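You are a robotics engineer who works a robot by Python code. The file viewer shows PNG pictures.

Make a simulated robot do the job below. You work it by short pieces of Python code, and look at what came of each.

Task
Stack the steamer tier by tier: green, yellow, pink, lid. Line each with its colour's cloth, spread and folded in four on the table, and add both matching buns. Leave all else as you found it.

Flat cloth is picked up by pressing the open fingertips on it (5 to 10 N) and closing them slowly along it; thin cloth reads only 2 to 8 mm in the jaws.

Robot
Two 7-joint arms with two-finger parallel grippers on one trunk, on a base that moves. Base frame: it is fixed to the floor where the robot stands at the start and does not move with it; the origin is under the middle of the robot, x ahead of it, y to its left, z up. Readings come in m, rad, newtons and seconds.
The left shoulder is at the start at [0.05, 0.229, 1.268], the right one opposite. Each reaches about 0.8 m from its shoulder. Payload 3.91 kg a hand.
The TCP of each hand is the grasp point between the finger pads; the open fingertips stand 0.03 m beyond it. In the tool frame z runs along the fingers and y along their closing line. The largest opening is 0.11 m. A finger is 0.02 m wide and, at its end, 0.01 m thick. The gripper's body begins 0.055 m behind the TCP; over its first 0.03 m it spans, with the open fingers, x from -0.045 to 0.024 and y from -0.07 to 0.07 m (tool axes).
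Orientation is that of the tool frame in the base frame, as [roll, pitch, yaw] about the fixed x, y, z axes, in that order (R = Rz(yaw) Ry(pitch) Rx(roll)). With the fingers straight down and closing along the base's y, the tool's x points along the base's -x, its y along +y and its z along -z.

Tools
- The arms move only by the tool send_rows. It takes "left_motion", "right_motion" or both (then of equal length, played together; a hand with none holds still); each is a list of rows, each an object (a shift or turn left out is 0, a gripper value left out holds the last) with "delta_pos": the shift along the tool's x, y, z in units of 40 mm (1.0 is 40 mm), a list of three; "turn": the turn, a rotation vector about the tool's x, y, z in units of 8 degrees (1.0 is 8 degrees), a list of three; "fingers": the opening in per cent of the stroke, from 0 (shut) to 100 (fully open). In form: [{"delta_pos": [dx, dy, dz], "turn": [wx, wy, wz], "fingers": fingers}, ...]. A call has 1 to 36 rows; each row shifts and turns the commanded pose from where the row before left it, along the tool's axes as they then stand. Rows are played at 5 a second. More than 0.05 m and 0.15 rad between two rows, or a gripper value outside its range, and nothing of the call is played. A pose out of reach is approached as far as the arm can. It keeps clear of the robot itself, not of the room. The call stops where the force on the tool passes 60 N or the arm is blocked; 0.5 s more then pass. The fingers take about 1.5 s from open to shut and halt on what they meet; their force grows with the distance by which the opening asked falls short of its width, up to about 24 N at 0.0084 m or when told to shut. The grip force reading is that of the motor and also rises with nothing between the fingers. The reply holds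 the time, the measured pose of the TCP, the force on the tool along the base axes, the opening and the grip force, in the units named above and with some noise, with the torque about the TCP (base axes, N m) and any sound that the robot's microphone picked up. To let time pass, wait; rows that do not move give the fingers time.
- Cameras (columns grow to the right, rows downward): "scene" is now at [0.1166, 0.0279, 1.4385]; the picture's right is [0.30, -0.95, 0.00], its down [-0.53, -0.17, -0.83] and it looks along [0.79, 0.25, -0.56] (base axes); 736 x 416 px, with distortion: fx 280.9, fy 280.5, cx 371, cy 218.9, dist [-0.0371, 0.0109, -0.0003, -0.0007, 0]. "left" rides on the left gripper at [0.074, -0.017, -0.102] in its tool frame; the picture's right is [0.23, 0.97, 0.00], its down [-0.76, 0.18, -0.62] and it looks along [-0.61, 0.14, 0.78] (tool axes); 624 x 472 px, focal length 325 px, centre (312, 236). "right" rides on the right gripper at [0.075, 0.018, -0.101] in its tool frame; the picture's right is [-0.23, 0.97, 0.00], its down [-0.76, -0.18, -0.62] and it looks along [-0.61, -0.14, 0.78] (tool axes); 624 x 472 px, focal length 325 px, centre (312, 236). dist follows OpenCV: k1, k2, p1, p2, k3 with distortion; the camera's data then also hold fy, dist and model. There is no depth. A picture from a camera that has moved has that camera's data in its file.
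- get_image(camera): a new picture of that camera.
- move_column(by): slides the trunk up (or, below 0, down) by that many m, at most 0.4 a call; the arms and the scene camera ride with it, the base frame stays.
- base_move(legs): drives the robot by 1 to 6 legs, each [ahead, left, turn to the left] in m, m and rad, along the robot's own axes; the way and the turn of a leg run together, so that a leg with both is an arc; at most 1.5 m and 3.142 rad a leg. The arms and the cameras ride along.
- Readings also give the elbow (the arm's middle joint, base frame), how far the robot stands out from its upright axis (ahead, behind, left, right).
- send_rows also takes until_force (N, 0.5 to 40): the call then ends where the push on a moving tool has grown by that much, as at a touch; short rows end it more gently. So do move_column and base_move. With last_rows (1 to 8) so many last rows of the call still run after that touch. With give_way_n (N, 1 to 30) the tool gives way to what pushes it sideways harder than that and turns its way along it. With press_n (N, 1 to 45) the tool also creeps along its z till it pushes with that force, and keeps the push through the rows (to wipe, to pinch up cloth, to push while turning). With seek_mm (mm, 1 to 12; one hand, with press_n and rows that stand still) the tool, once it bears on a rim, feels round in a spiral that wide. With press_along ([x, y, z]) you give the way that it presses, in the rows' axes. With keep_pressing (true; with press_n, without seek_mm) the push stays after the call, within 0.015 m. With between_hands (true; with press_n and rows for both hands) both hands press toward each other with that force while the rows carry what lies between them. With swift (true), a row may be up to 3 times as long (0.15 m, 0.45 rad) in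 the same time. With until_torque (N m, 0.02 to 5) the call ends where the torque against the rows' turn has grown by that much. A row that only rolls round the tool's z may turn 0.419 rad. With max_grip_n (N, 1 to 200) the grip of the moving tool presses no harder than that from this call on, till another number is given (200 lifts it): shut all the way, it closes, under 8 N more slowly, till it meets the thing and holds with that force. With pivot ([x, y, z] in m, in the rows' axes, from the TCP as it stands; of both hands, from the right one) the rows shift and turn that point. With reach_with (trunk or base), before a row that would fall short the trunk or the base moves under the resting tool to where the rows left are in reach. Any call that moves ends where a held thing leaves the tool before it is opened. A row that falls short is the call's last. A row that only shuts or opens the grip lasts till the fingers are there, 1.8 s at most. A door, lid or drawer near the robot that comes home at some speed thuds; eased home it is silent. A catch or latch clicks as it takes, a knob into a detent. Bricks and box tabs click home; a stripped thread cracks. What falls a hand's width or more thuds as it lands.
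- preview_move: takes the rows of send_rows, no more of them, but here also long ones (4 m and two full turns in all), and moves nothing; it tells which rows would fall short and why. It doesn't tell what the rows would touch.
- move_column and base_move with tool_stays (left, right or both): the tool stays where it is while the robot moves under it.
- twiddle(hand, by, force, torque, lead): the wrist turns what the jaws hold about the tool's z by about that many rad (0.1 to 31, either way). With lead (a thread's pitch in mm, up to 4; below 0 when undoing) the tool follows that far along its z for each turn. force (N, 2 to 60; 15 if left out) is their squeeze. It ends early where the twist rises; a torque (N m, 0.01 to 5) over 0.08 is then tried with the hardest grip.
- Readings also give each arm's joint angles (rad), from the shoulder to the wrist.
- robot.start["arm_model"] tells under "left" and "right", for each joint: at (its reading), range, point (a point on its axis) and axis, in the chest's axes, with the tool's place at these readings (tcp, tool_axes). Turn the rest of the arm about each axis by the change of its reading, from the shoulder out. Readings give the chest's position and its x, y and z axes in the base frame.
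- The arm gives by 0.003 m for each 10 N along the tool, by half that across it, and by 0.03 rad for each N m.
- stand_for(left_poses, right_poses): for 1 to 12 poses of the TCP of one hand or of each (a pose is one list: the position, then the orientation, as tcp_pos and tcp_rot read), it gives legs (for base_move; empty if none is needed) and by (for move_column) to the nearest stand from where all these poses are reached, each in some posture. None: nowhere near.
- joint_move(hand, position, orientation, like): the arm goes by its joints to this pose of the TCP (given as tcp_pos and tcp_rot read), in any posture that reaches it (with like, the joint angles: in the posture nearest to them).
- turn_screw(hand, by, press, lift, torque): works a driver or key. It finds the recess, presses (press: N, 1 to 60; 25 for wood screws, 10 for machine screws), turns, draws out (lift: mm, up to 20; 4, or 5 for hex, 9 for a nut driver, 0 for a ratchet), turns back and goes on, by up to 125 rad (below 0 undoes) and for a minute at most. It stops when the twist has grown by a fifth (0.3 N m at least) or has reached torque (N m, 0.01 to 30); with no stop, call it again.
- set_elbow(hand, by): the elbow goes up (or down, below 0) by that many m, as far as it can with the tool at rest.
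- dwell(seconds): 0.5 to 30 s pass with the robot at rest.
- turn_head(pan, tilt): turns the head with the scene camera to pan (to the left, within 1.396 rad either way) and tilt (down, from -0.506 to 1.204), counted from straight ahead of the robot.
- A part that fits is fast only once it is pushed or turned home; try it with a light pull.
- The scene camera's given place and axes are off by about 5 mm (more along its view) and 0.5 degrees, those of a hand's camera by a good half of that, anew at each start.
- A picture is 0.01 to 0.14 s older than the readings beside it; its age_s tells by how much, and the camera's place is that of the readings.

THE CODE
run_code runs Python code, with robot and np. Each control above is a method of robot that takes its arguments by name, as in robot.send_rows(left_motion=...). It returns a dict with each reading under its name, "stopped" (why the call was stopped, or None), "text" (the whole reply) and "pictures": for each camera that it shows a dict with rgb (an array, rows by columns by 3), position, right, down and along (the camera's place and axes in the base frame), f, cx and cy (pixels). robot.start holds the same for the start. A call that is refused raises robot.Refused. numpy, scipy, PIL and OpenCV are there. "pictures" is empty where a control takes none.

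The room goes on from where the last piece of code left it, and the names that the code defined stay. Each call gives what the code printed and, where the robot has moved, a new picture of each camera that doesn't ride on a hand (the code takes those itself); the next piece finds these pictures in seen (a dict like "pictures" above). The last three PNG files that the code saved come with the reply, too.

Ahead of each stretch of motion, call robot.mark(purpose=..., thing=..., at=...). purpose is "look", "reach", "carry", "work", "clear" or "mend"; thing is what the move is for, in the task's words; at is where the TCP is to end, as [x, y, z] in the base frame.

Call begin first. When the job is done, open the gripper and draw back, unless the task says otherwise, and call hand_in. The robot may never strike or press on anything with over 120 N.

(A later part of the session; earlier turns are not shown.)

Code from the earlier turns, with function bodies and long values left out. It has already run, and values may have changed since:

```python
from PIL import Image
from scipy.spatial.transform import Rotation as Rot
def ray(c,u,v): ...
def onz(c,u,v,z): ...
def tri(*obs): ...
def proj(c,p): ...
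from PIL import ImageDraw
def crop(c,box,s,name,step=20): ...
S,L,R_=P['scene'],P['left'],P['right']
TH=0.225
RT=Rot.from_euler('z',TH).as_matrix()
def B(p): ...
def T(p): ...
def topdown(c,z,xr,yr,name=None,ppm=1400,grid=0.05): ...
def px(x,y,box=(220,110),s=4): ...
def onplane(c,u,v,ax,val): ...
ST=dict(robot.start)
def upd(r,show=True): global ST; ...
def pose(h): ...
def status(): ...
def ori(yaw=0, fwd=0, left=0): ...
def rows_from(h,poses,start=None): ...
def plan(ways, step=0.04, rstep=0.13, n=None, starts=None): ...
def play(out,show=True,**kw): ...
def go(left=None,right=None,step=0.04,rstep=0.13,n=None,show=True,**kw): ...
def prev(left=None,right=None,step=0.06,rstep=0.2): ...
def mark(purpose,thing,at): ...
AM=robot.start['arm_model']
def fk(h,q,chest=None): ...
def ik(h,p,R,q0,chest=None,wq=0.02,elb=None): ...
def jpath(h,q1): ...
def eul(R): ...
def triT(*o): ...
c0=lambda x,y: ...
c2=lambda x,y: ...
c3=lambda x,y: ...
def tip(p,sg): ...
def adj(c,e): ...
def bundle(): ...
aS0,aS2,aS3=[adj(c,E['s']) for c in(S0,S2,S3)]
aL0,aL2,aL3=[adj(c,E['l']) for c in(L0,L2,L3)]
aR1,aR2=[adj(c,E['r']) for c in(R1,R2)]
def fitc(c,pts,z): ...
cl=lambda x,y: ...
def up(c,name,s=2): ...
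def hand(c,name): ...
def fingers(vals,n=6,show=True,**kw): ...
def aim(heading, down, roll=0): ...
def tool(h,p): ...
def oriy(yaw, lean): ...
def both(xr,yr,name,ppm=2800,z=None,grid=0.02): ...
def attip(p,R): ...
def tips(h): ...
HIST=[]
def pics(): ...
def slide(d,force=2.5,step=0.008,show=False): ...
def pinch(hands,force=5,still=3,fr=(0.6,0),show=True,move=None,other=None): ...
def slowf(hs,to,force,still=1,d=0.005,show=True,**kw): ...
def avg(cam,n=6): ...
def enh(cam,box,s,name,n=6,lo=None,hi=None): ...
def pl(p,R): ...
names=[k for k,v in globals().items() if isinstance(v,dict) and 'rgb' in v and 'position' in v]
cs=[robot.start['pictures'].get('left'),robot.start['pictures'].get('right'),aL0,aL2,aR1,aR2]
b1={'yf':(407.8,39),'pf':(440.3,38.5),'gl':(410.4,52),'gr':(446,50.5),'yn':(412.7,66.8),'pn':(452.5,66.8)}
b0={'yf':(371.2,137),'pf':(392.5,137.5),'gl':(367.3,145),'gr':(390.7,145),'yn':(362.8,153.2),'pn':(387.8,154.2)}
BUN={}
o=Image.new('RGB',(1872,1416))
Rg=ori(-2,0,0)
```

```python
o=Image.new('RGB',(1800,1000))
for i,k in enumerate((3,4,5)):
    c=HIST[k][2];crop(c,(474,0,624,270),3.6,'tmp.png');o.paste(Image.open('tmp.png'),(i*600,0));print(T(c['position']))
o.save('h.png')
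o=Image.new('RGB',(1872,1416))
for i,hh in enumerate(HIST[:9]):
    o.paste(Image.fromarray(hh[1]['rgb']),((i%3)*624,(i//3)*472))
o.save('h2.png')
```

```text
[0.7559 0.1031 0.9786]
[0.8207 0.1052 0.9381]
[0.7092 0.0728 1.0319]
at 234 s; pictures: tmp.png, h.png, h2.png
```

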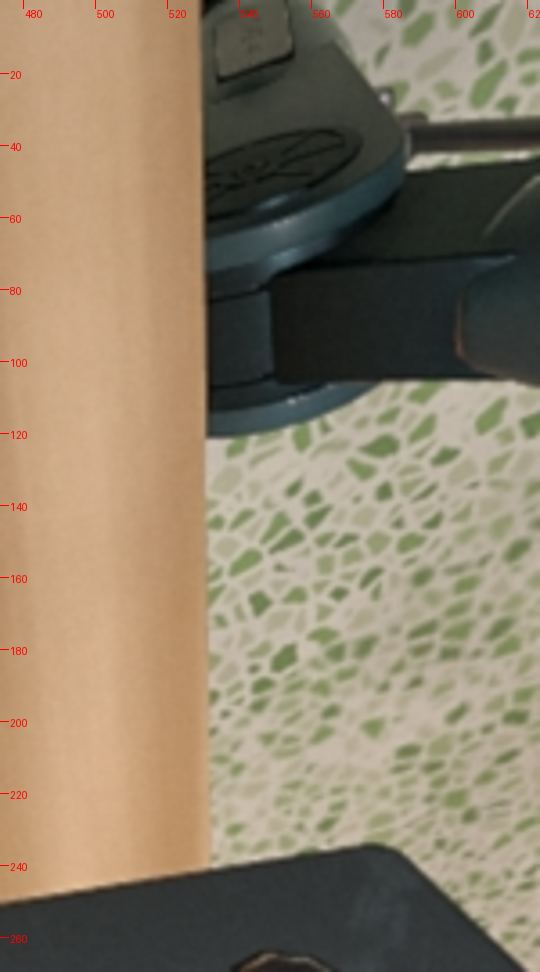

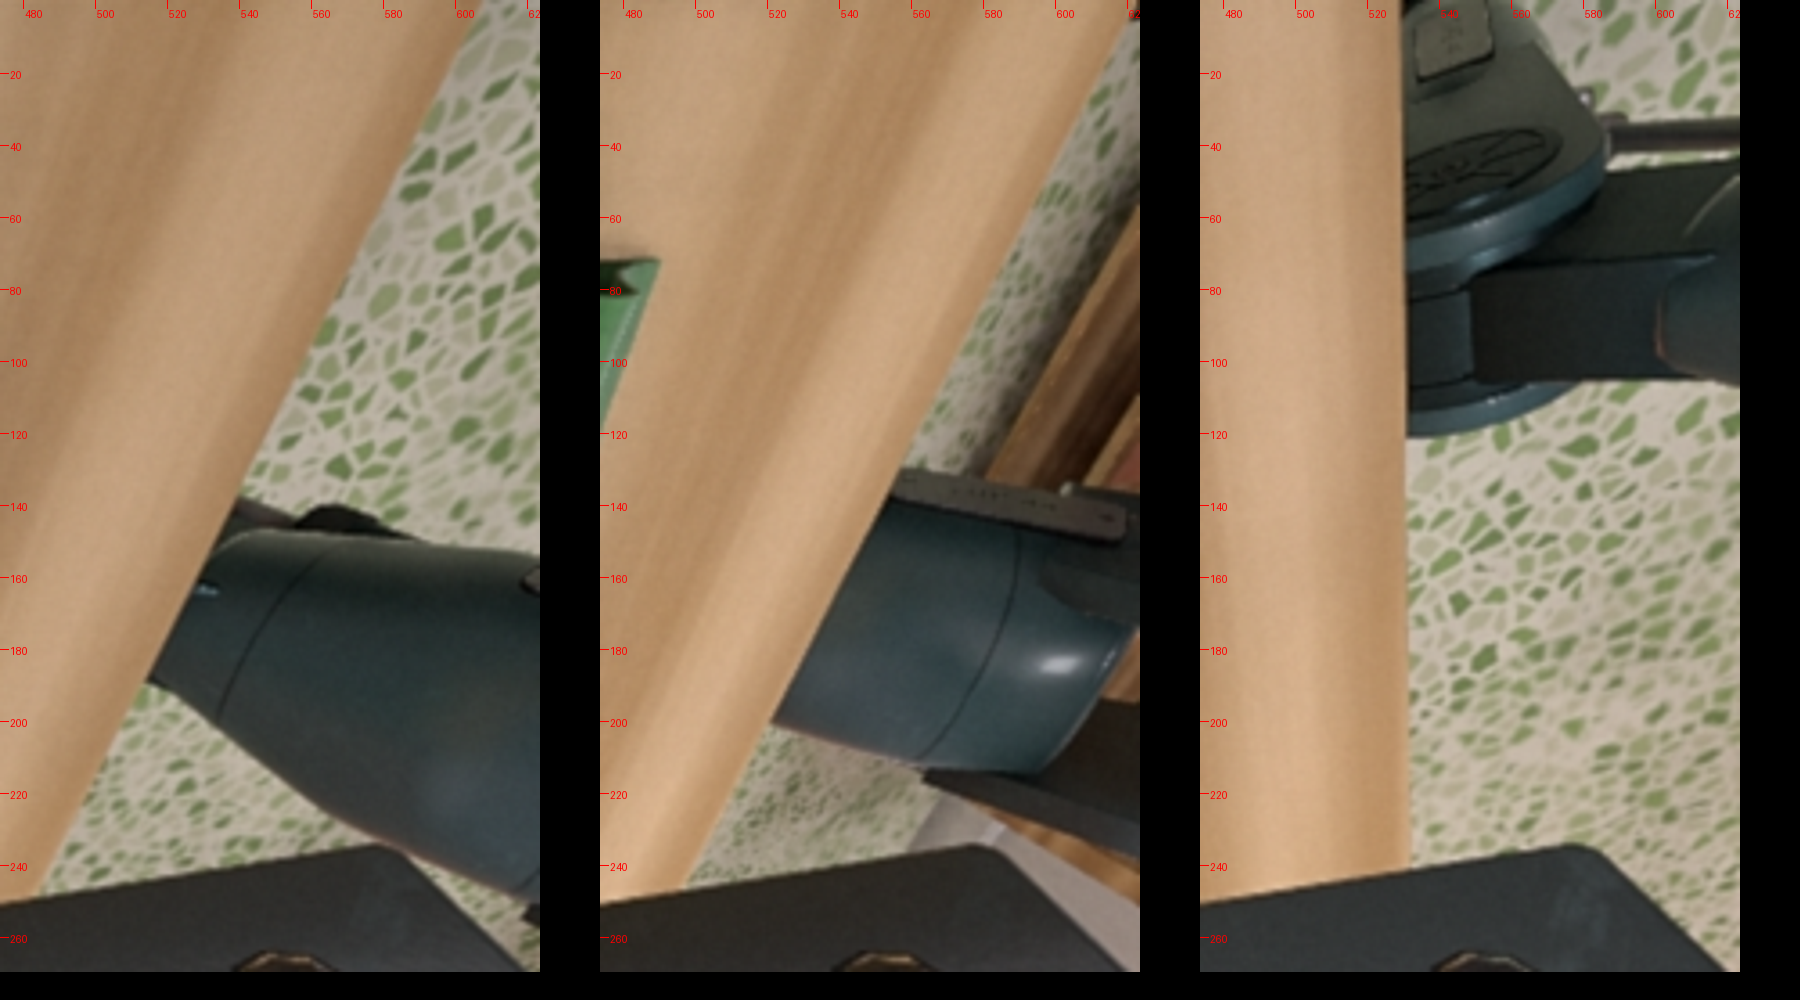

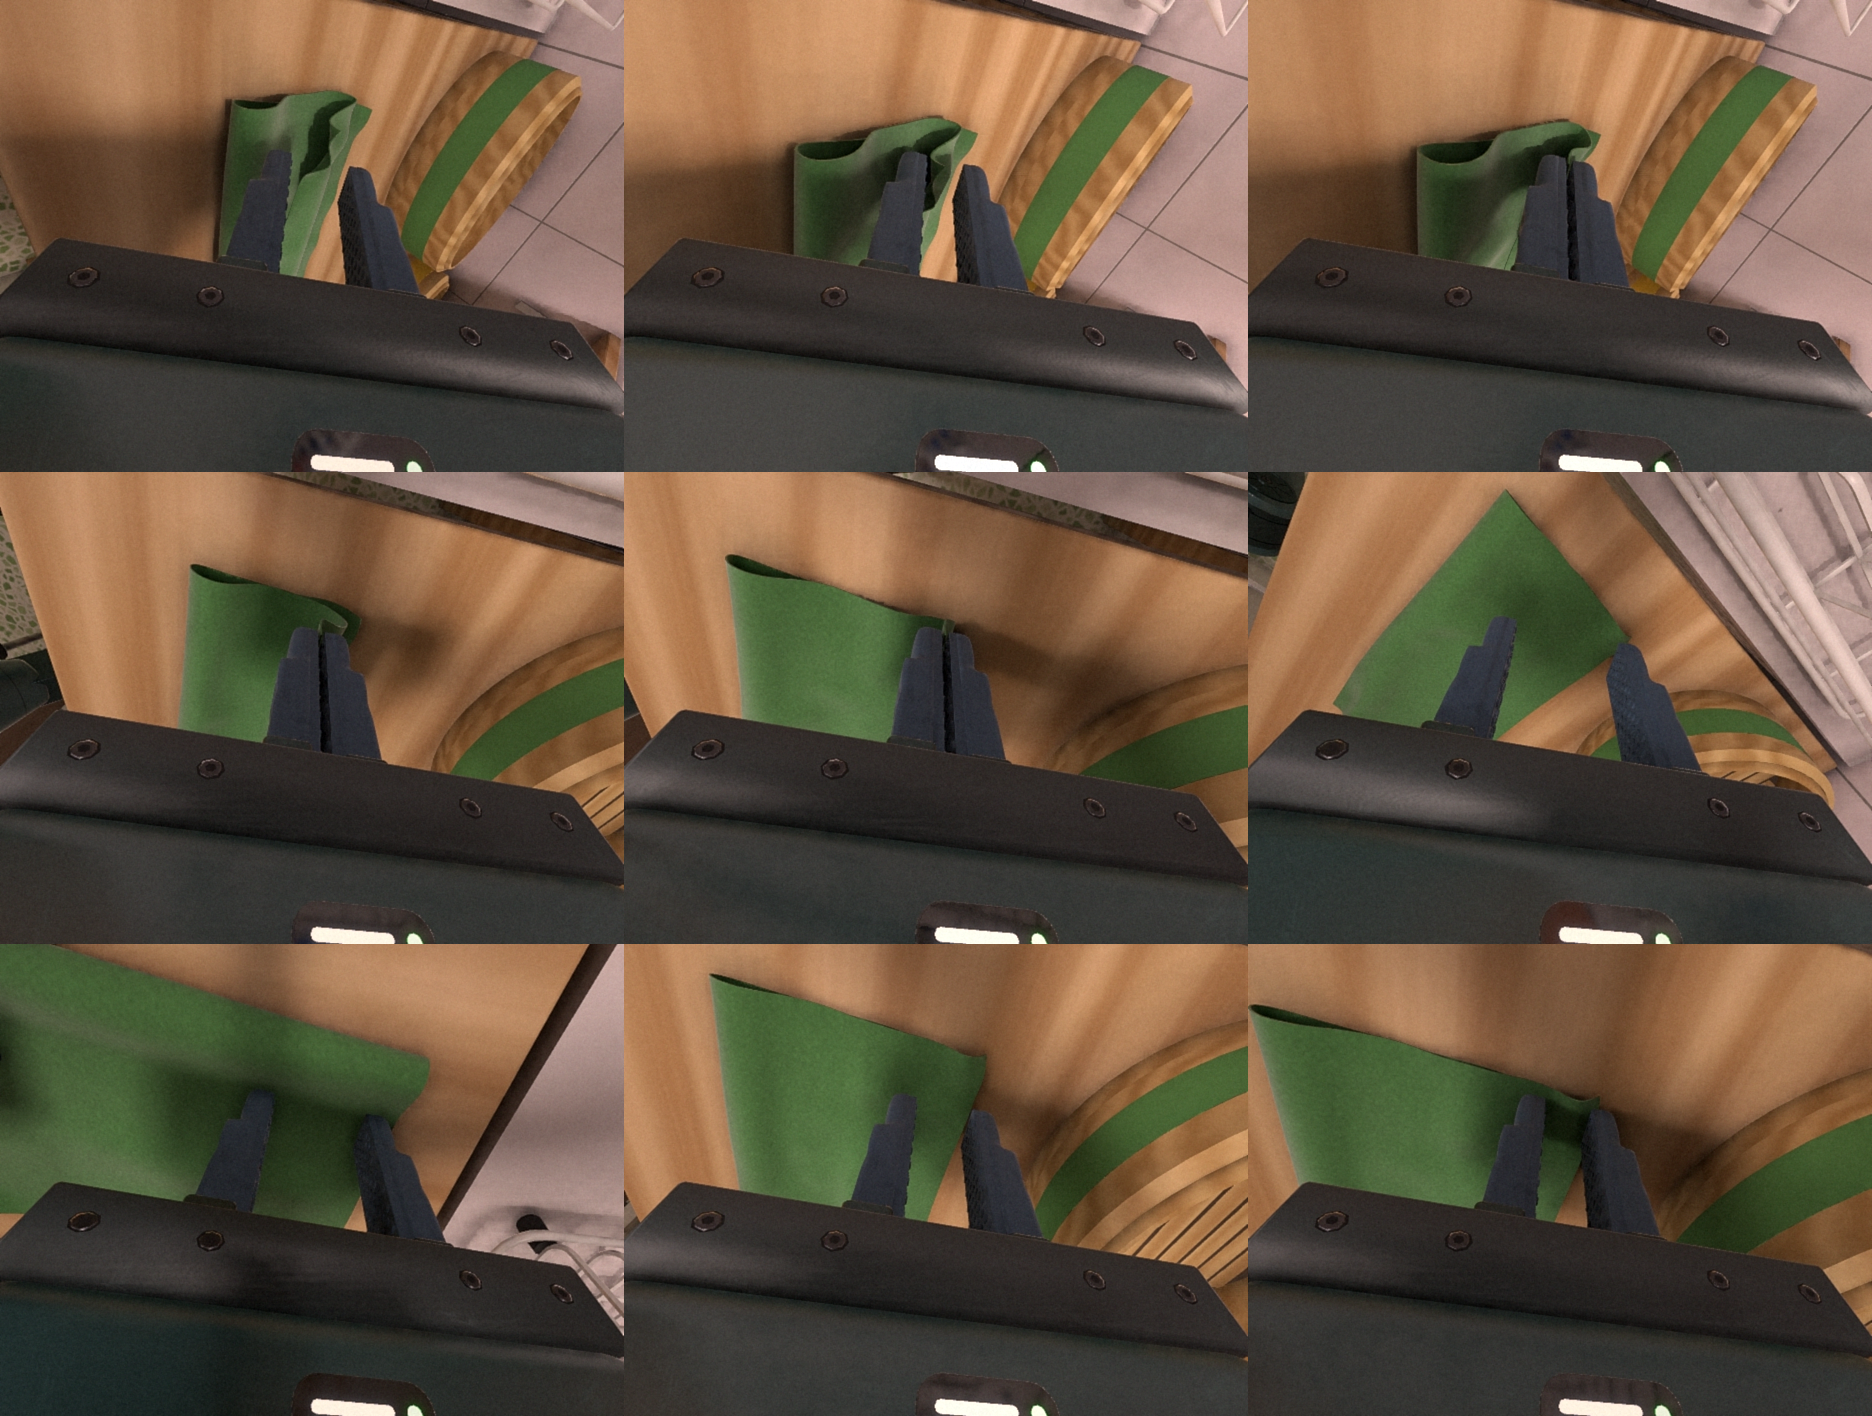

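```python
c3,c4,c5=[HIST[k][2] for k in (3,4,5)]
print(triT((c3,534,200),(c4,561,211)),triT((c3,568,150),(c4,589,145)))
for z in (0.35,0.45,0.55):
    print(z,[T(onz(c5,*uv,z)).round(3) for uv in [(533,121),(533,66),(586,40),(624,105),(535,0)]],[T(onz(HIST[5][1],*uv,z)).round(3) for uv in [(10,85),(40,40),(50,0)]])
print('floor seen',[T(onz(c5,*uv,0)).round(3) for uv in [(624,110),(624,260),(533,240),(624,0),(533,125)]])
print('floor seen',[T(onz(c3,*uv,0)).round(3) for uv in [(624,0),(624,150),(520,200),(580,235)]])
print('floor seen',[T(onz(c4,*uv,0)).round(3) for uv in [(560,130),(580,128),(520,205),(560,230),(600,60)]])
```

```text
(array([0.6179, 0.2041, 0.8371]), [0.0071, 0.0071]) (array([0.5981, 0.1764, 0.8214]), [0.0021, 0.0021])
0.35 [array([0.379, 0.467, 0.35 ]), array([0.378, 0.355, 0.35 ]), array([0.29 , 0.346, 0.35 ]), array([0.21 , 0.504, 0.35 ]), array([0.374, 0.246, 0.35 ])] [array([ 0.385, -0.102,  0.35 ]), array([0.404, 0.021, 0.35 ]), array([0.397, 0.097, 0.35 ])]
0.45 [array([0.427, 0.409, 0.45 ]), array([0.427, 0.313, 0.45 ]), array([0.351, 0.306, 0.45 ]), array([0.283, 0.441, 0.45 ]), array([0.423, 0.221, 0.45 ])] [array([ 0.43 , -0.026,  0.45 ]), array([0.446, 0.08 , 0.45 ]), array([0.44 , 0.145, 0.45 ])]
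0.55 [array([0.476, 0.351, 0.55 ]), array([0.475, 0.272, 0.55 ]), array([0.413, 0.266, 0.55 ]), array([0.356, 0.377, 0.55 ]), array([0.472, 0.195, 0.55 ])] [array([0.475, 0.05 , 0.55 ]), array([0.488, 0.138, 0.55 ]), array([0.483, 0.192, 0.55 ])]
floor seen [array([-0.049,  0.742,  0.   ]), array([-0.143,  1.463,  0.   ]), array([0.213, 1.192, 0.   ]), array([-0.007,  0.425,  0.   ]), array([0.209, 0.683, 0.   ])]
floor seen [array([-0.141,  0.13 ,  0.   ]), array([-0.436,  0.545,  0.   ]), array([-0.146,  0.749,  0.   ]), array([-0.504,  0.93 ,  0.   ])]
floor seen [array([-0.707,  0.596,  0.   ]), array([-0.836,  0.6  ,  0.   ]), array([-0.699,  0.988,  0.   ]), array([-1.182,  1.263,  0.   ]), array([-0.728,  0.322,  0.   ])]
at 234 s; pictures: none, as the robot has not moved
```

```python
mark('carry','green cloth',[0.99,0.345,0.85])
Rr=ori(0,50,0)
go(left=[([0.68,0.31,0.88],Rg,None),([0.70,0.30,0.95],ori(5,0,-10),None),([0.73,0.29,1.0],ori(12,0,-20),None)],
   right=[([0.69,-0.035,0.975],ori(0,15),None),([0.70,-0.02,0.985],ori(0,35),None),([0.71,-0.01,0.99],Rr,None)],step=0.03)
pics(); hand(L,'l.png'); crop(S,(240,150,440,310),6,'s.png')
```

```text
["left joints allow a turn about the tool's z of: [4.189, -1.745]", "right joints allow a turn about the tool's z of: [1.571, -4.887]"]
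t 235.7 stopped None base [0.2725 0.2   ] -0.001 chest z 1.1798
  left [0.7294 0.2897 0.9969] z [-0.   -0.34 -0.94] y [-0.21  0.92 -0.33] open 0.0029 gf 24.0 F [-0.2 -0.1 -0.9] elb [0.573 0.611 1.181] q [ 1.58  0.69 -1.6   1.78  1.74 -1.25  1.27]
  right [ 0.7107 -0.0096  0.9897] z [ 0.76  0.   -0.65] y [-0.  1.  0.] open 0.0598 gf 0.0 F [-0.6  0.  -0.2] elb [ 0.497 -0.285  1.211] q [ 1.81  1.02 -2.12  2.42  0.47 -1.23  1.71]
at 236 s; pictures: scene, l.png, s.png
```

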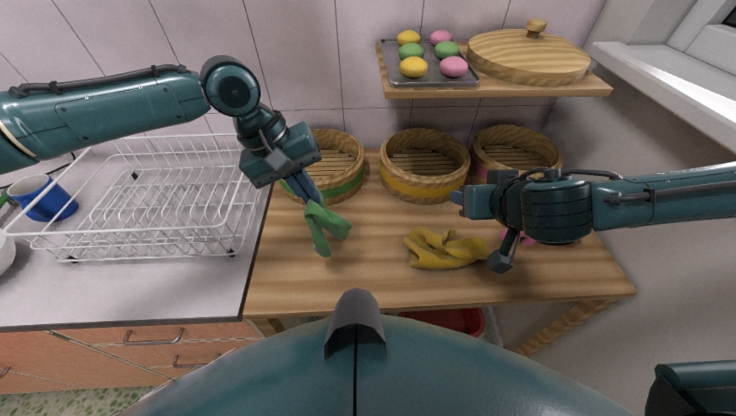

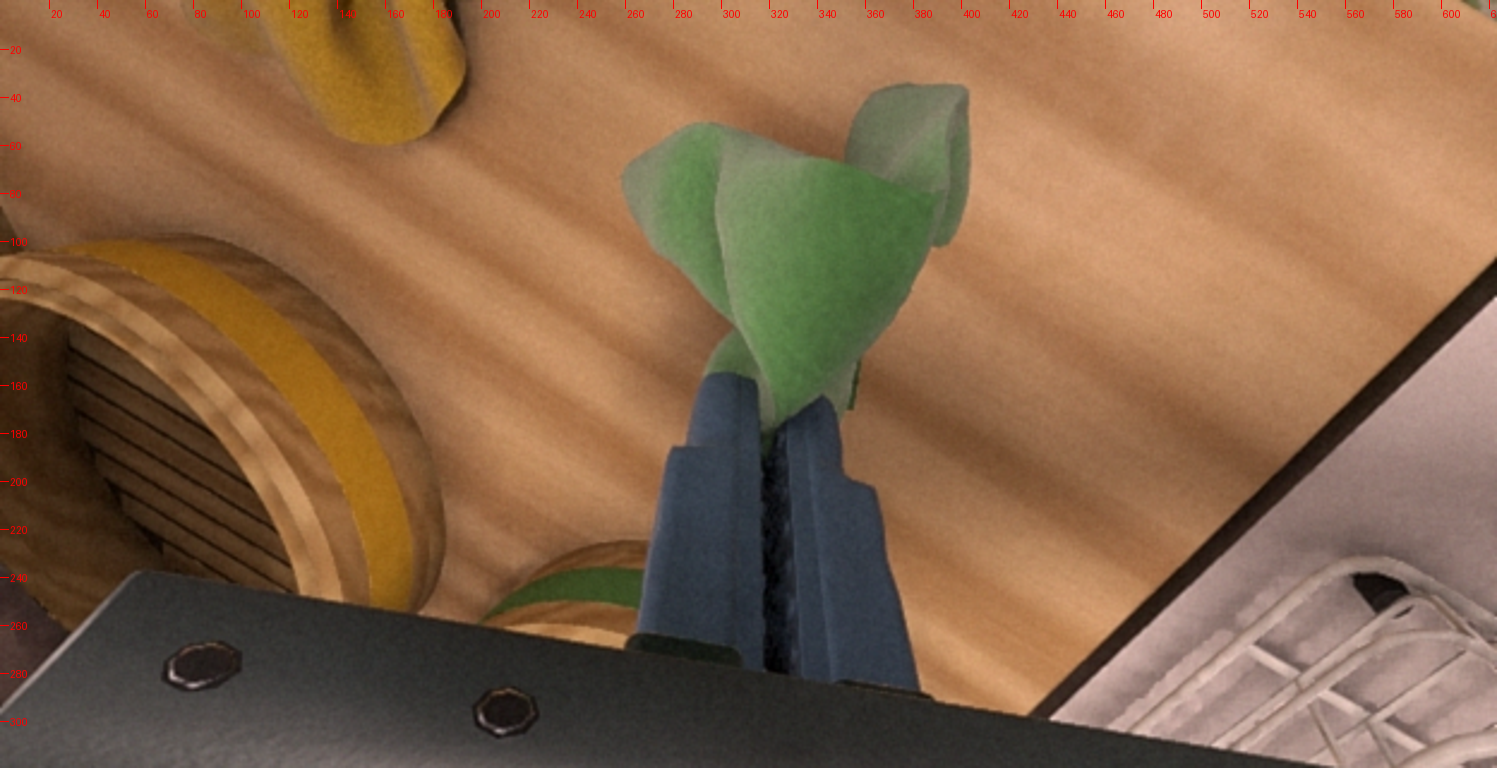

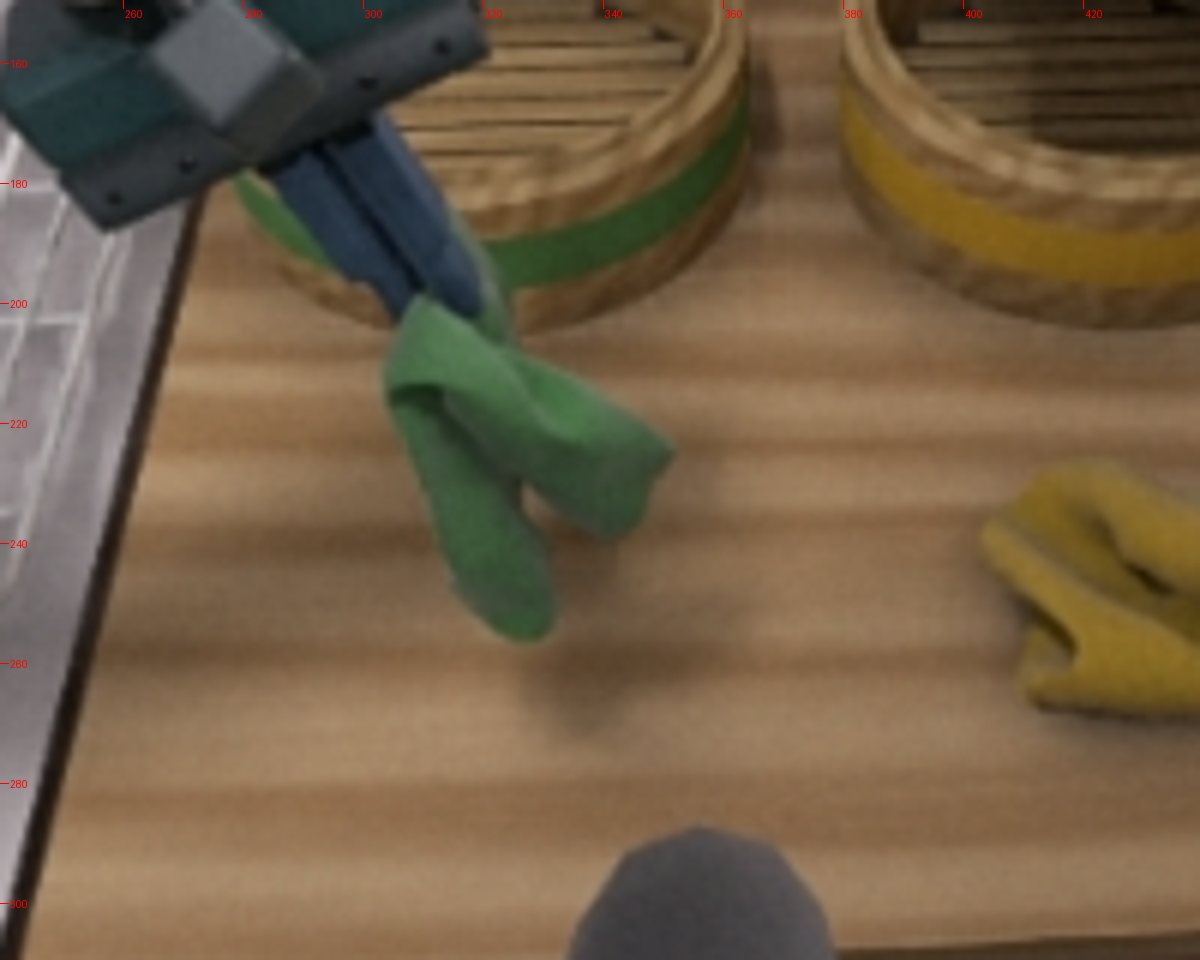

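```python
r=upd(robot.set_elbow(hand='right',by=-0.24));print(ST['stands out'])
def predict(stand):
    bx,by=T([ST['robot x, y, heading'][0],ST['robot x, y, heading'][1],0])[:2];h0=ST['robot x, y, heading'][2]-TH
    d=stand[2]-h0;Rz=Rot.from_euler('z',d).as_matrix()
    for h in('left','right'):
        p,R,pts=fk(h,np.array(ST[h+'_joint angles']))
        f=lambda p:(Rz@(p-[bx,by,0])+[stand[0],stand[1],0]).round(3)
        print(h,'shoulder',f(pts[1]),'elbow',f(pts[3]),'wrist',f(pts[5]),'tcp',f(p))
predict((0.36,0.13,-0.25))
```

```text
t 238.8 stopped stopped (right hand): the arm was blocked (forearm on something outside); the commanded pose is now the measured one base [0.2724 0.2002] -0.001 chest z 1.1793
  left [0.7289 0.2909 0.9962] z [-0.   -0.34 -0.94] y [-0.21  0.92 -0.33] open 0.0029 gf 24.0 F [-0.6 -0.3 -0.7] elb [0.573 0.611 1.181] q [ 1.58  0.69 -1.6   1.78  1.74 -1.25  1.27]
  right [ 0.7121 -0.009   0.9932] z [ 0.77 -0.   -0.64] y [ 0.  1. -0.] open 0.0598 gf 0.0 F [-0.  -0.2 -0.3] elb [ 0.487 -0.293  1.173] q [ 1.57  1.08 -1.85  2.42  0.46 -1.3   1.58]
[0.5, 0.3, 0.47, 0.55]
left shoulder [0.464 0.34  1.179] elbow [0.753 0.455 1.181] wrist [0.841 0.168 1.175] tcp [0.825 0.105 0.997]
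right shoulder [ 0.352 -0.104  1.18 ] elbow [ 0.446 -0.4    1.174] wrist [ 0.593 -0.145  1.115] tcp [ 0.734 -0.181  0.993]
at 239 s; pictures: scene
```

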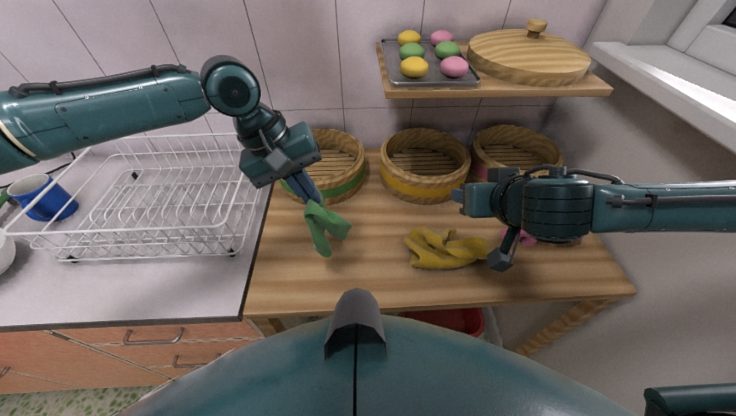

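```python
def sill(pts):
    P=np.vstack([np.linspace(pts[1],pts[3],8),np.linspace(pts[3],pts[5],8)])
    dy=np.maximum(P[:,1]+0.328,0);dz=np.maximum(np.maximum(P[:,2]-1.123,1.08-P[:,2]),0)
    return round(float(np.hypot(dy,dz).min()),3)
qr=np.array(ST['right_joint angles']);print(np.array(AM['right']['range']).round(2).tolist(),sill(fk('right',qr)[2]))
pa=np.array([0.75,0.05,1.0]);Ra=ori(0,40)
qa=ik('right',pa,Ra,qr);print(qa[0].round(2),qa[1:3],qa[3][3].round(3),sill(qa[3]))
for pb,Rb in [([0.75,0.03,0.96],ori(0,50)),([0.76,0.04,0.99],ori(0,60)),([0.75,0.05,1.0],ori(15,60))]:
  for elb in (0.93,0.98):
    qb=ik('right',np.array(pb),Rb,np.array([0.4,0.4,-0.6,2.0,0,-1.2,1.5]),elb=elb,wq=0.005)
    print(pb,qb[0].round(2),qb[1:3],qb[3][3].round(3),qb[3][5].round(3))
    for qs in (qr,qa[0]):
        tr=[fk('right',qs+(qb[0]-qs)*t) for t in np.linspace(0,1,9)]
        print('   ',[sill(x[2]) for x in tr], tr[4][0].round(3))
```

```text
[[-1.15, 2.97], [-0.4, 2.57], [-2.57, 2.57], [0.03, 2.51], [-2.86, 2.86], [-2.01, 2.01], [-3.0, 3.0]] 0.062
[ 1.62  0.81 -1.75  2.18  0.81 -1.34  1.51] (0.0, 0.0) [ 0.552 -0.238  1.187] 0.111
[0.75, 0.03, 0.96] [ 0.38  0.51 -0.57  2.23  0.1  -1.54  0.74] (0.0, 0.0) [ 0.441 -0.171  0.93 ] [0.604 0.03  1.082]
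    [0.062, 0.055, 0.062, 0.076, 0.095, 0.122, 0.154, 0.186, 0.211] [0.737 0.08  1.007]
    [0.111, 0.104, 0.107, 0.116, 0.129, 0.148, 0.172, 0.195, 0.211] [0.747 0.119 1.001]
[0.75, 0.03, 0.96] [ 0.57  0.7  -0.81  2.23  0.21 -1.51  0.99] (0.0, 0.0) [ 0.468 -0.217  0.98 ] [0.604 0.03  1.082]
    [0.062, 0.054, 0.054, 0.062, 0.071, 0.084, 0.103, 0.126, 0.149] [0.736 0.048 0.992]
    [0.111, 0.1, 0.097, 0.099, 0.102, 0.109, 0.12, 0.135, 0.149] [0.749 0.086 0.987]
[0.76, 0.04, 0.99] [ 0.39  0.5  -0.61  2.26 -0.04 -1.46  0.78] (0.0, 0.0) [ 0.444 -0.168  0.93 ] [0.595 0.04  1.085]
    [0.062, 0.056, 0.062, 0.077, 0.095, 0.123, 0.155, 0.188, 0.213] [0.738 0.09  1.018]
    [0.111, 0.104, 0.108, 0.117, 0.13, 0.149, 0.173, 0.196, 0.213] [0.75  0.128 1.012]
[0.76, 0.04, 0.99] [ 0.59  0.69 -0.85  2.26  0.04 -1.46  1.03] (0.0, 0.0) [ 0.473 -0.214  0.98 ] [0.595 0.04  1.085]
    [0.062, 0.054, 0.054, 0.063, 0.073, 0.086, 0.105, 0.128, 0.152] [0.739 0.057 1.004]
    [0.111, 0.101, 0.097, 0.1, 0.104, 0.111, 0.123, 0.137, 0.152] [0.754 0.093 0.999]
[0.75, 0.05, 1.0] [ 0.41  0.48 -0.64  2.3  -0.05 -1.52  0.52] (0.0, 0.0) [ 0.451 -0.162  0.93 ] [0.585 0.05  1.095]
    [0.062, 0.056, 0.063, 0.079, 0.098, 0.126, 0.158, 0.191, 0.217] [0.732 0.093 1.02 ]
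    [0.111, 0.105, 0.109, 0.119, 0.132, 0.152, 0.176, 0.2, 0.217] [0.744 0.131 1.014]
[0.75, 0.05, 1.0] [ 0.61  0.66 -0.87  2.3   0.04 -1.53  0.78] (0.0, 0.0) [ 0.48  -0.207  0.98 ] [0.585 0.05  1.095]
    [0.062, 0.055, 0.056, 0.065, 0.075, 0.089, 0.109, 0.132, 0.157] [0.734 0.061 1.008]
    [0.111, 0.102, 0.099, 0.103, 0.107, 0.114, 0.126, 0.141, 0.157] [0.748 0.097 1.002]
at 239 s; pictures: none, as the robot has not moved
```

```python
mark('mend','right arm clear of the window sill',[0.75,0.05,0.99])
go(right=[([0.75,0.05,0.99],ori(0,45),None)],step=0.025)
c=sill(fk('right',np.array(ST['right_joint angles']))[2]);print(c)
if c>0.098:
    r=upd(robot.set_elbow(hand='right',by=-0.26));print(ST['stands out']);predict((0.36,0.13,-0.25))
```

```text
["right joints allow a turn about the tool's z of: [2.793, -5.061]", 'the right forearm leant on something, up to 7 N', 'stops so far: 1']
t 240.8 stopped None base [0.2725 0.2001] -0.001 chest z 1.1794
  left [0.7293 0.29   0.9966] z [-0.   -0.34 -0.94] y [-0.21  0.92 -0.33] open 0.0029 gf 24.2 F [-0.5 -0.2 -0.4] elb [0.573 0.611 1.181] q [ 1.58  0.69 -1.6   1.78  1.74 -1.25  1.27]
  right [0.7508 0.0483 0.9898] z [ 0.71 -0.   -0.71] y [ 0.  1. -0.] open 0.0598 gf 0.0 F [-0.4 -0.1 -0.3] elb [ 0.551 -0.24   1.174] q [ 1.56  0.81 -1.77  2.22  0.65 -1.35  1.58]
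0.101
t 243.2 stopped None base [0.2725 0.2   ] -0.001 chest z 1.1806
  left [0.7292 0.2899 0.9962] z [-0.   -0.34 -0.94] y [-0.21  0.92 -0.33] open 0.0029 gf 23.8 F [-0.7 -0.4 -0.4] elb [0.573 0.611 1.181] q [ 1.58  0.69 -1.6   1.78  1.74 -1.24  1.27]
  right [0.7505 0.0475 0.9895] z [ 0.7   0.01 -0.71] y [-0.    1.    0.01] open 0.0598 gf 0.0 F [-0.3  0.1  0. ] elb [ 0.469 -0.116  0.92 ] q [ 0.45  0.31 -0.48  2.21  0.12 -1.77  0.59]
[0.5, 0.3, 0.47, 0.38]
left shoulder [0.464 0.339 1.181] elbow [0.752 0.454 1.182] wrist [0.84  0.167 1.174] tcp [0.824 0.104 0.996]
right shoulder [ 0.352 -0.105  1.181] elbow [ 0.472 -0.224  0.92 ] wrist [ 0.656 -0.104  1.125] tcp [ 0.785 -0.135  0.989]
at 243 s; pictures: scene
```

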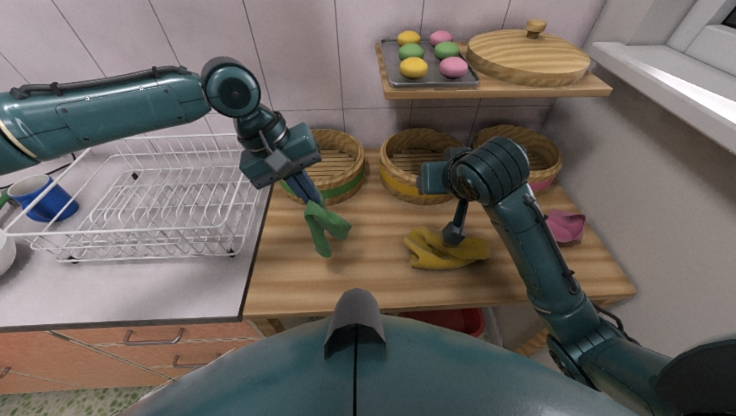

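```python
def basepose():
    b=ST['robot x, y, heading'];return np.r_[T([b[0],b[1],0])[:2],b[2]-TH]
def drive(to,**kw):
    b=basepose();d=to[2]-b[2];a=-(b[2]+d/2);v=np.array(to[:2])-b[:2]
    leg=[float(np.cos(a)*v[0]-np.sin(a)*v[1]),float(np.sin(a)*v[0]+np.cos(a)*v[1]),float(d)]
    r=upd(robot.base_move(legs=[leg],**kw))
    print(leg,[l for l in r['text'].split('\n') if l.split(':')[0] not in robot.start and 'joints allow' not in l]);return r
mark('carry','green cloth',[0.989,0.35,0.852])
drive((0.36,0.13,-0.25),tool_stays='left')
pics(); hand(L,'l.png')
```

```text
t 246.2 stopped None base [0.3615 0.1283] -0.247 chest z 1.1807
  left [0.7285 0.292  0.9959] z [-0.   -0.34 -0.94] y [-0.21  0.92 -0.33] open 0.0029 gf 24.1 F [-0.5 -0.2 -0.3] elb [0.592 0.624 1.179] q [ 1.54  1.45 -1.56  2.37  1.7  -1.24  1.34]
  right [ 0.7866 -0.1326  0.9896] z [ 0.68 -0.17 -0.71] y [0.24 0.97 0.01] open 0.0598 gf 0.1 F [-0.2  0.1  0.1] elb [ 0.473 -0.223  0.92 ] q [ 0.45  0.31 -0.48  2.21  0.11 -1.77  0.59]
[0.09557941955260942, -0.058542497250702166, -0.249] ['stops so far: 1']
at 247 s; pictures: scene, l.png
```

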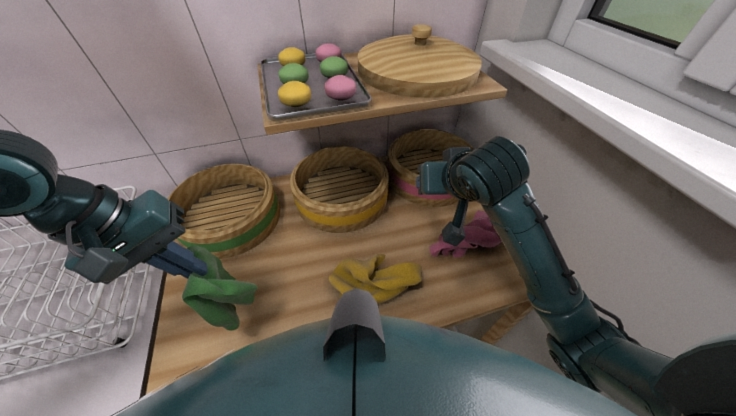

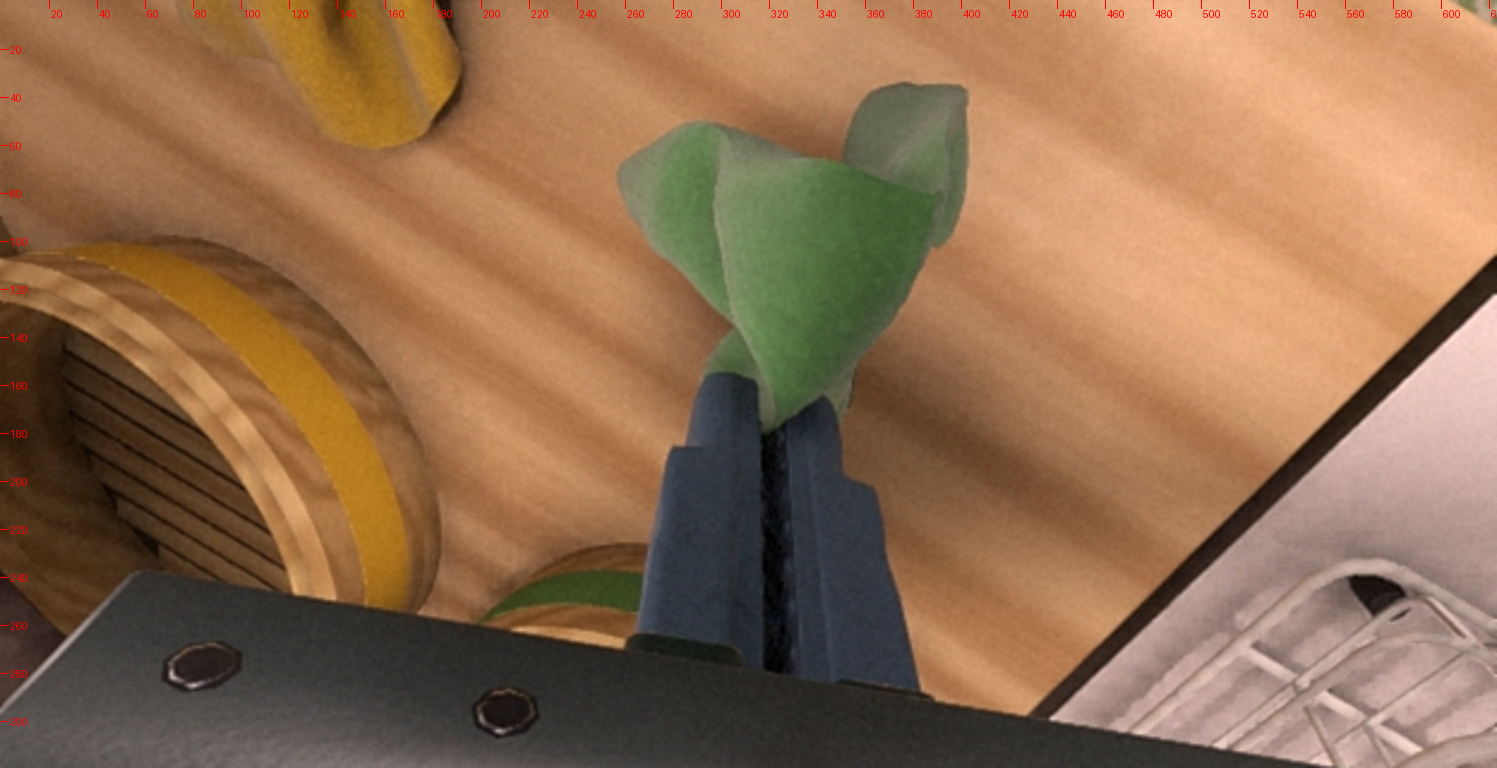

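```python
def over(c,box,s,name,circs=(),pts=()):
    crop(c,box,s,name,10 if s>5 else 20);im=Image.open(name);d=ImageDraw.Draw(im)
    a=np.linspace(0,2*np.pi,73)
    for (x,y,z,r,col) in circs:
        P=np.c_[x+r*np.cos(a),y+r*np.sin(a),np.full_like(a,z)]@RT.T
        for u,v in proj(c,P):
            X=(u+.5-box[0])*s;Y=(v+.5-box[1])*s;d.ellipse([X-1.5,Y-1.5,X+1.5,Y+1.5],fill=col)
    for p in pts:
        u,v=np.ravel(proj(c,B(p)[None]));X=(u+.5-box[0])*s;Y=(v+.5-box[1])*s;d.ellipse([X-3,Y-3,X+3,Y+3],fill='blue')
    im.save(name)
G=(0.989,0.3035);Yt=(0.977,0.019)
over(S,(160,135,400,265),6.5,'s.png',[(*c,z,r,col) for c in (G,Yt) for z,r,col in [(0.885,0.111,'red'),(0.798,0.117,'blue'),(0.815,0.105,'cyan')]])
over(S,(250,15,510,135),6,'b.png',pts=list(BUN.values())+[np.array([1.003,-0.163,1.171]),np.array([0.877,0.144,1.093])])
```

```text
at 247 s; pictures: s.png, b.png
```

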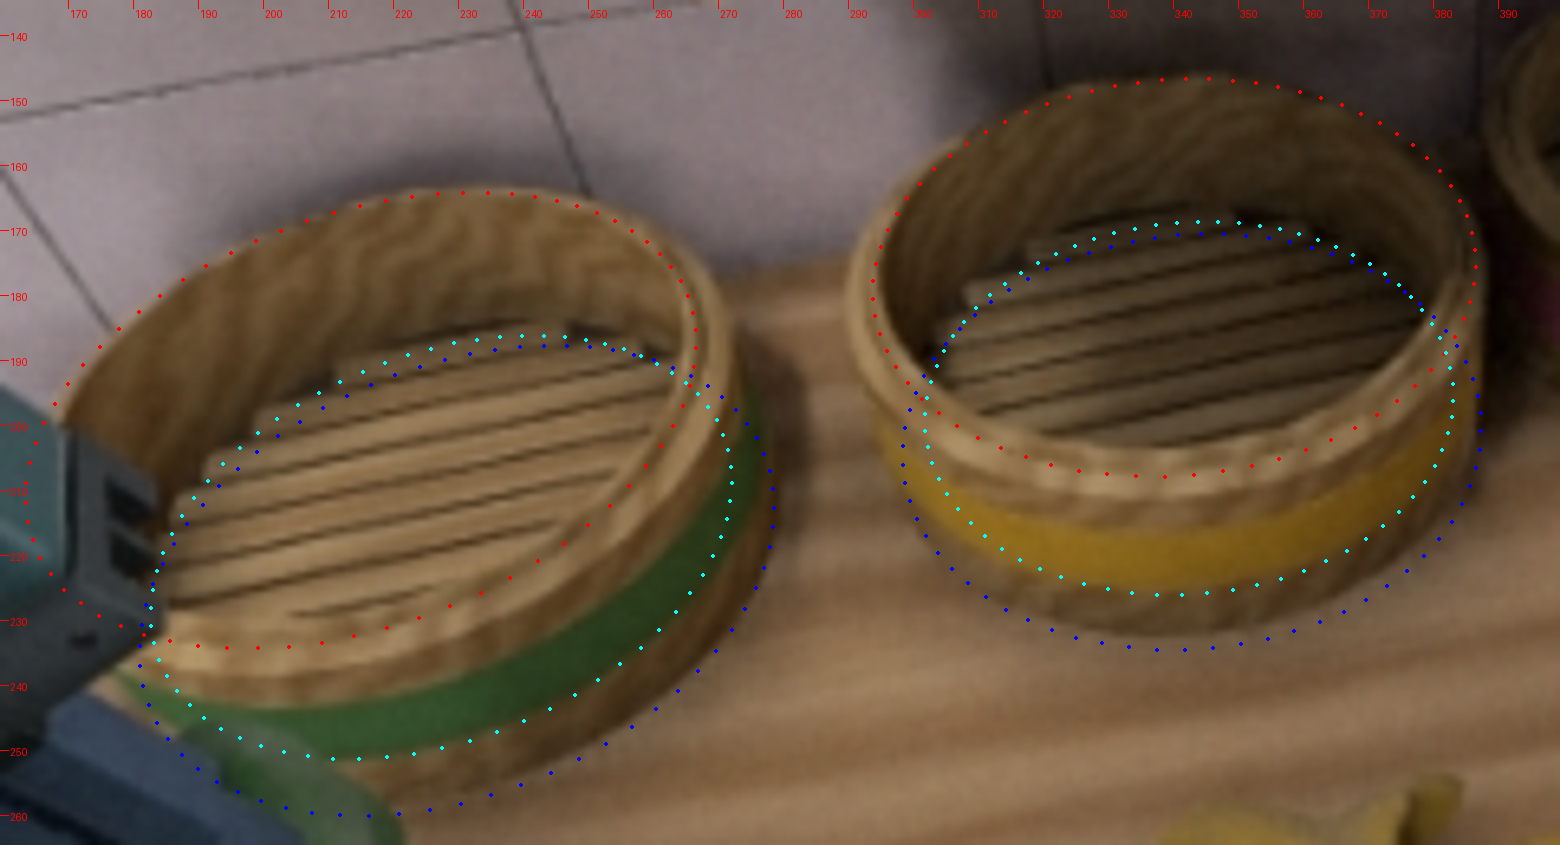

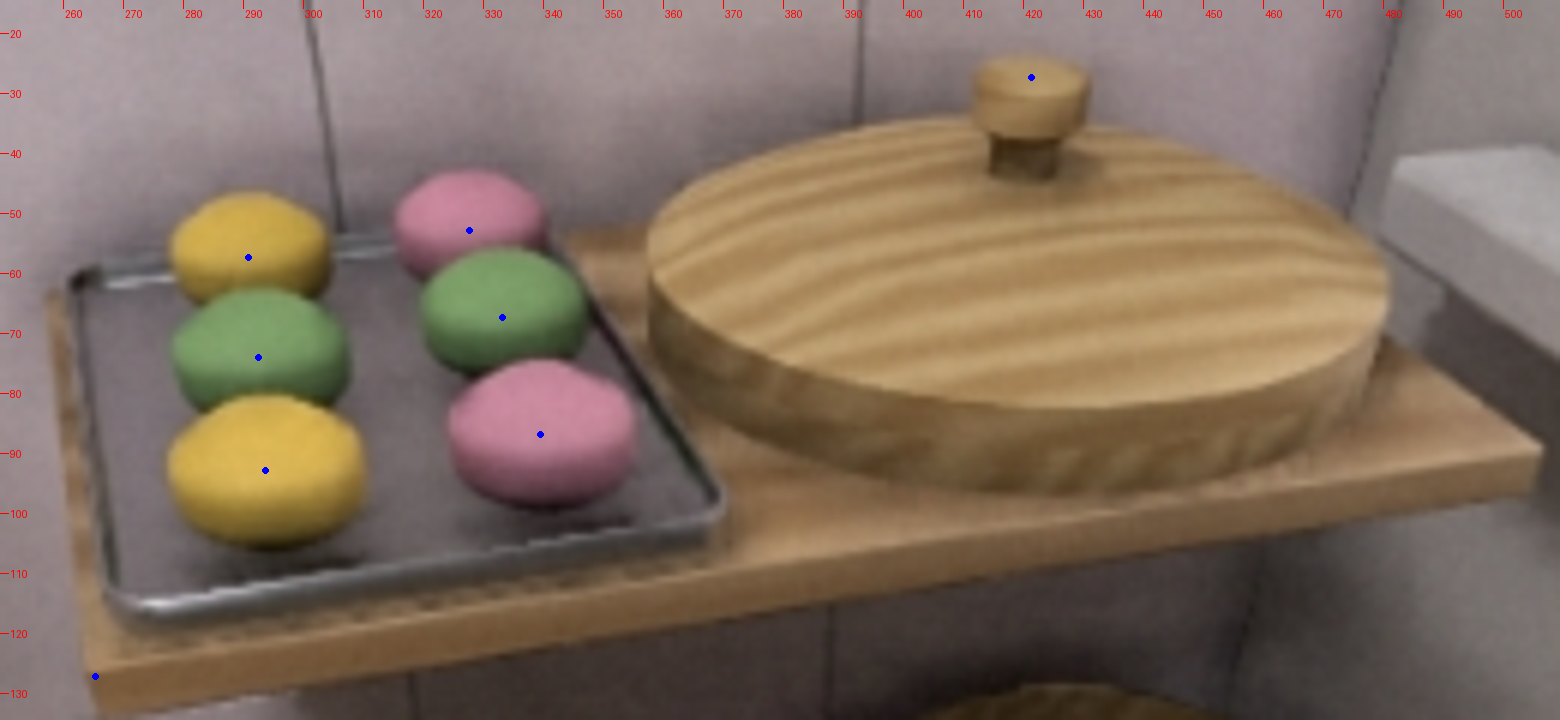

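```python
Ra=ori(0,0,-30)
w=[(attip([0.86,0.26,1.0],ori(6,0,-25)),ori(6,0,-25),None),(attip([0.97,0.235,0.995],Ra),Ra,None),(attip([0.987,0.232,0.94],Ra),Ra,None)]
prev(left=w)
go(left=w,step=0.03)
pics(); hand(L,'l.png'); crop(S,(130,110,330,280),6,'s.png')
```

```text
every row is in reach
["left joints allow a turn about the tool's z of: [3.491, -2.618]", 'stops so far: 1']
t 249.9 stopped None base [0.3615 0.1282] -0.247 chest z 1.1808
  left [0.9872 0.247  0.9659] z [-0.   -0.5  -0.87] y [ 0.    0.87 -0.5 ] open 0.0029 gf 24.0 F [-0.7 -0.2 -0.3] elb [0.73  0.498 1.148] q [ 1.41  0.83 -1.47  1.2   1.93 -1.24  0.52]
  right [ 0.7867 -0.1329  0.9897] z [ 0.68 -0.17 -0.71] y [0.24 0.97 0.01] open 0.0598 gf 0.0 F [-0.2  0.1 -0.2] elb [ 0.473 -0.223  0.92 ] q [ 0.45  0.31 -0.48  2.21  0.11 -1.77  0.59]
at 250 s; pictures: scene, l.png, s.png
```

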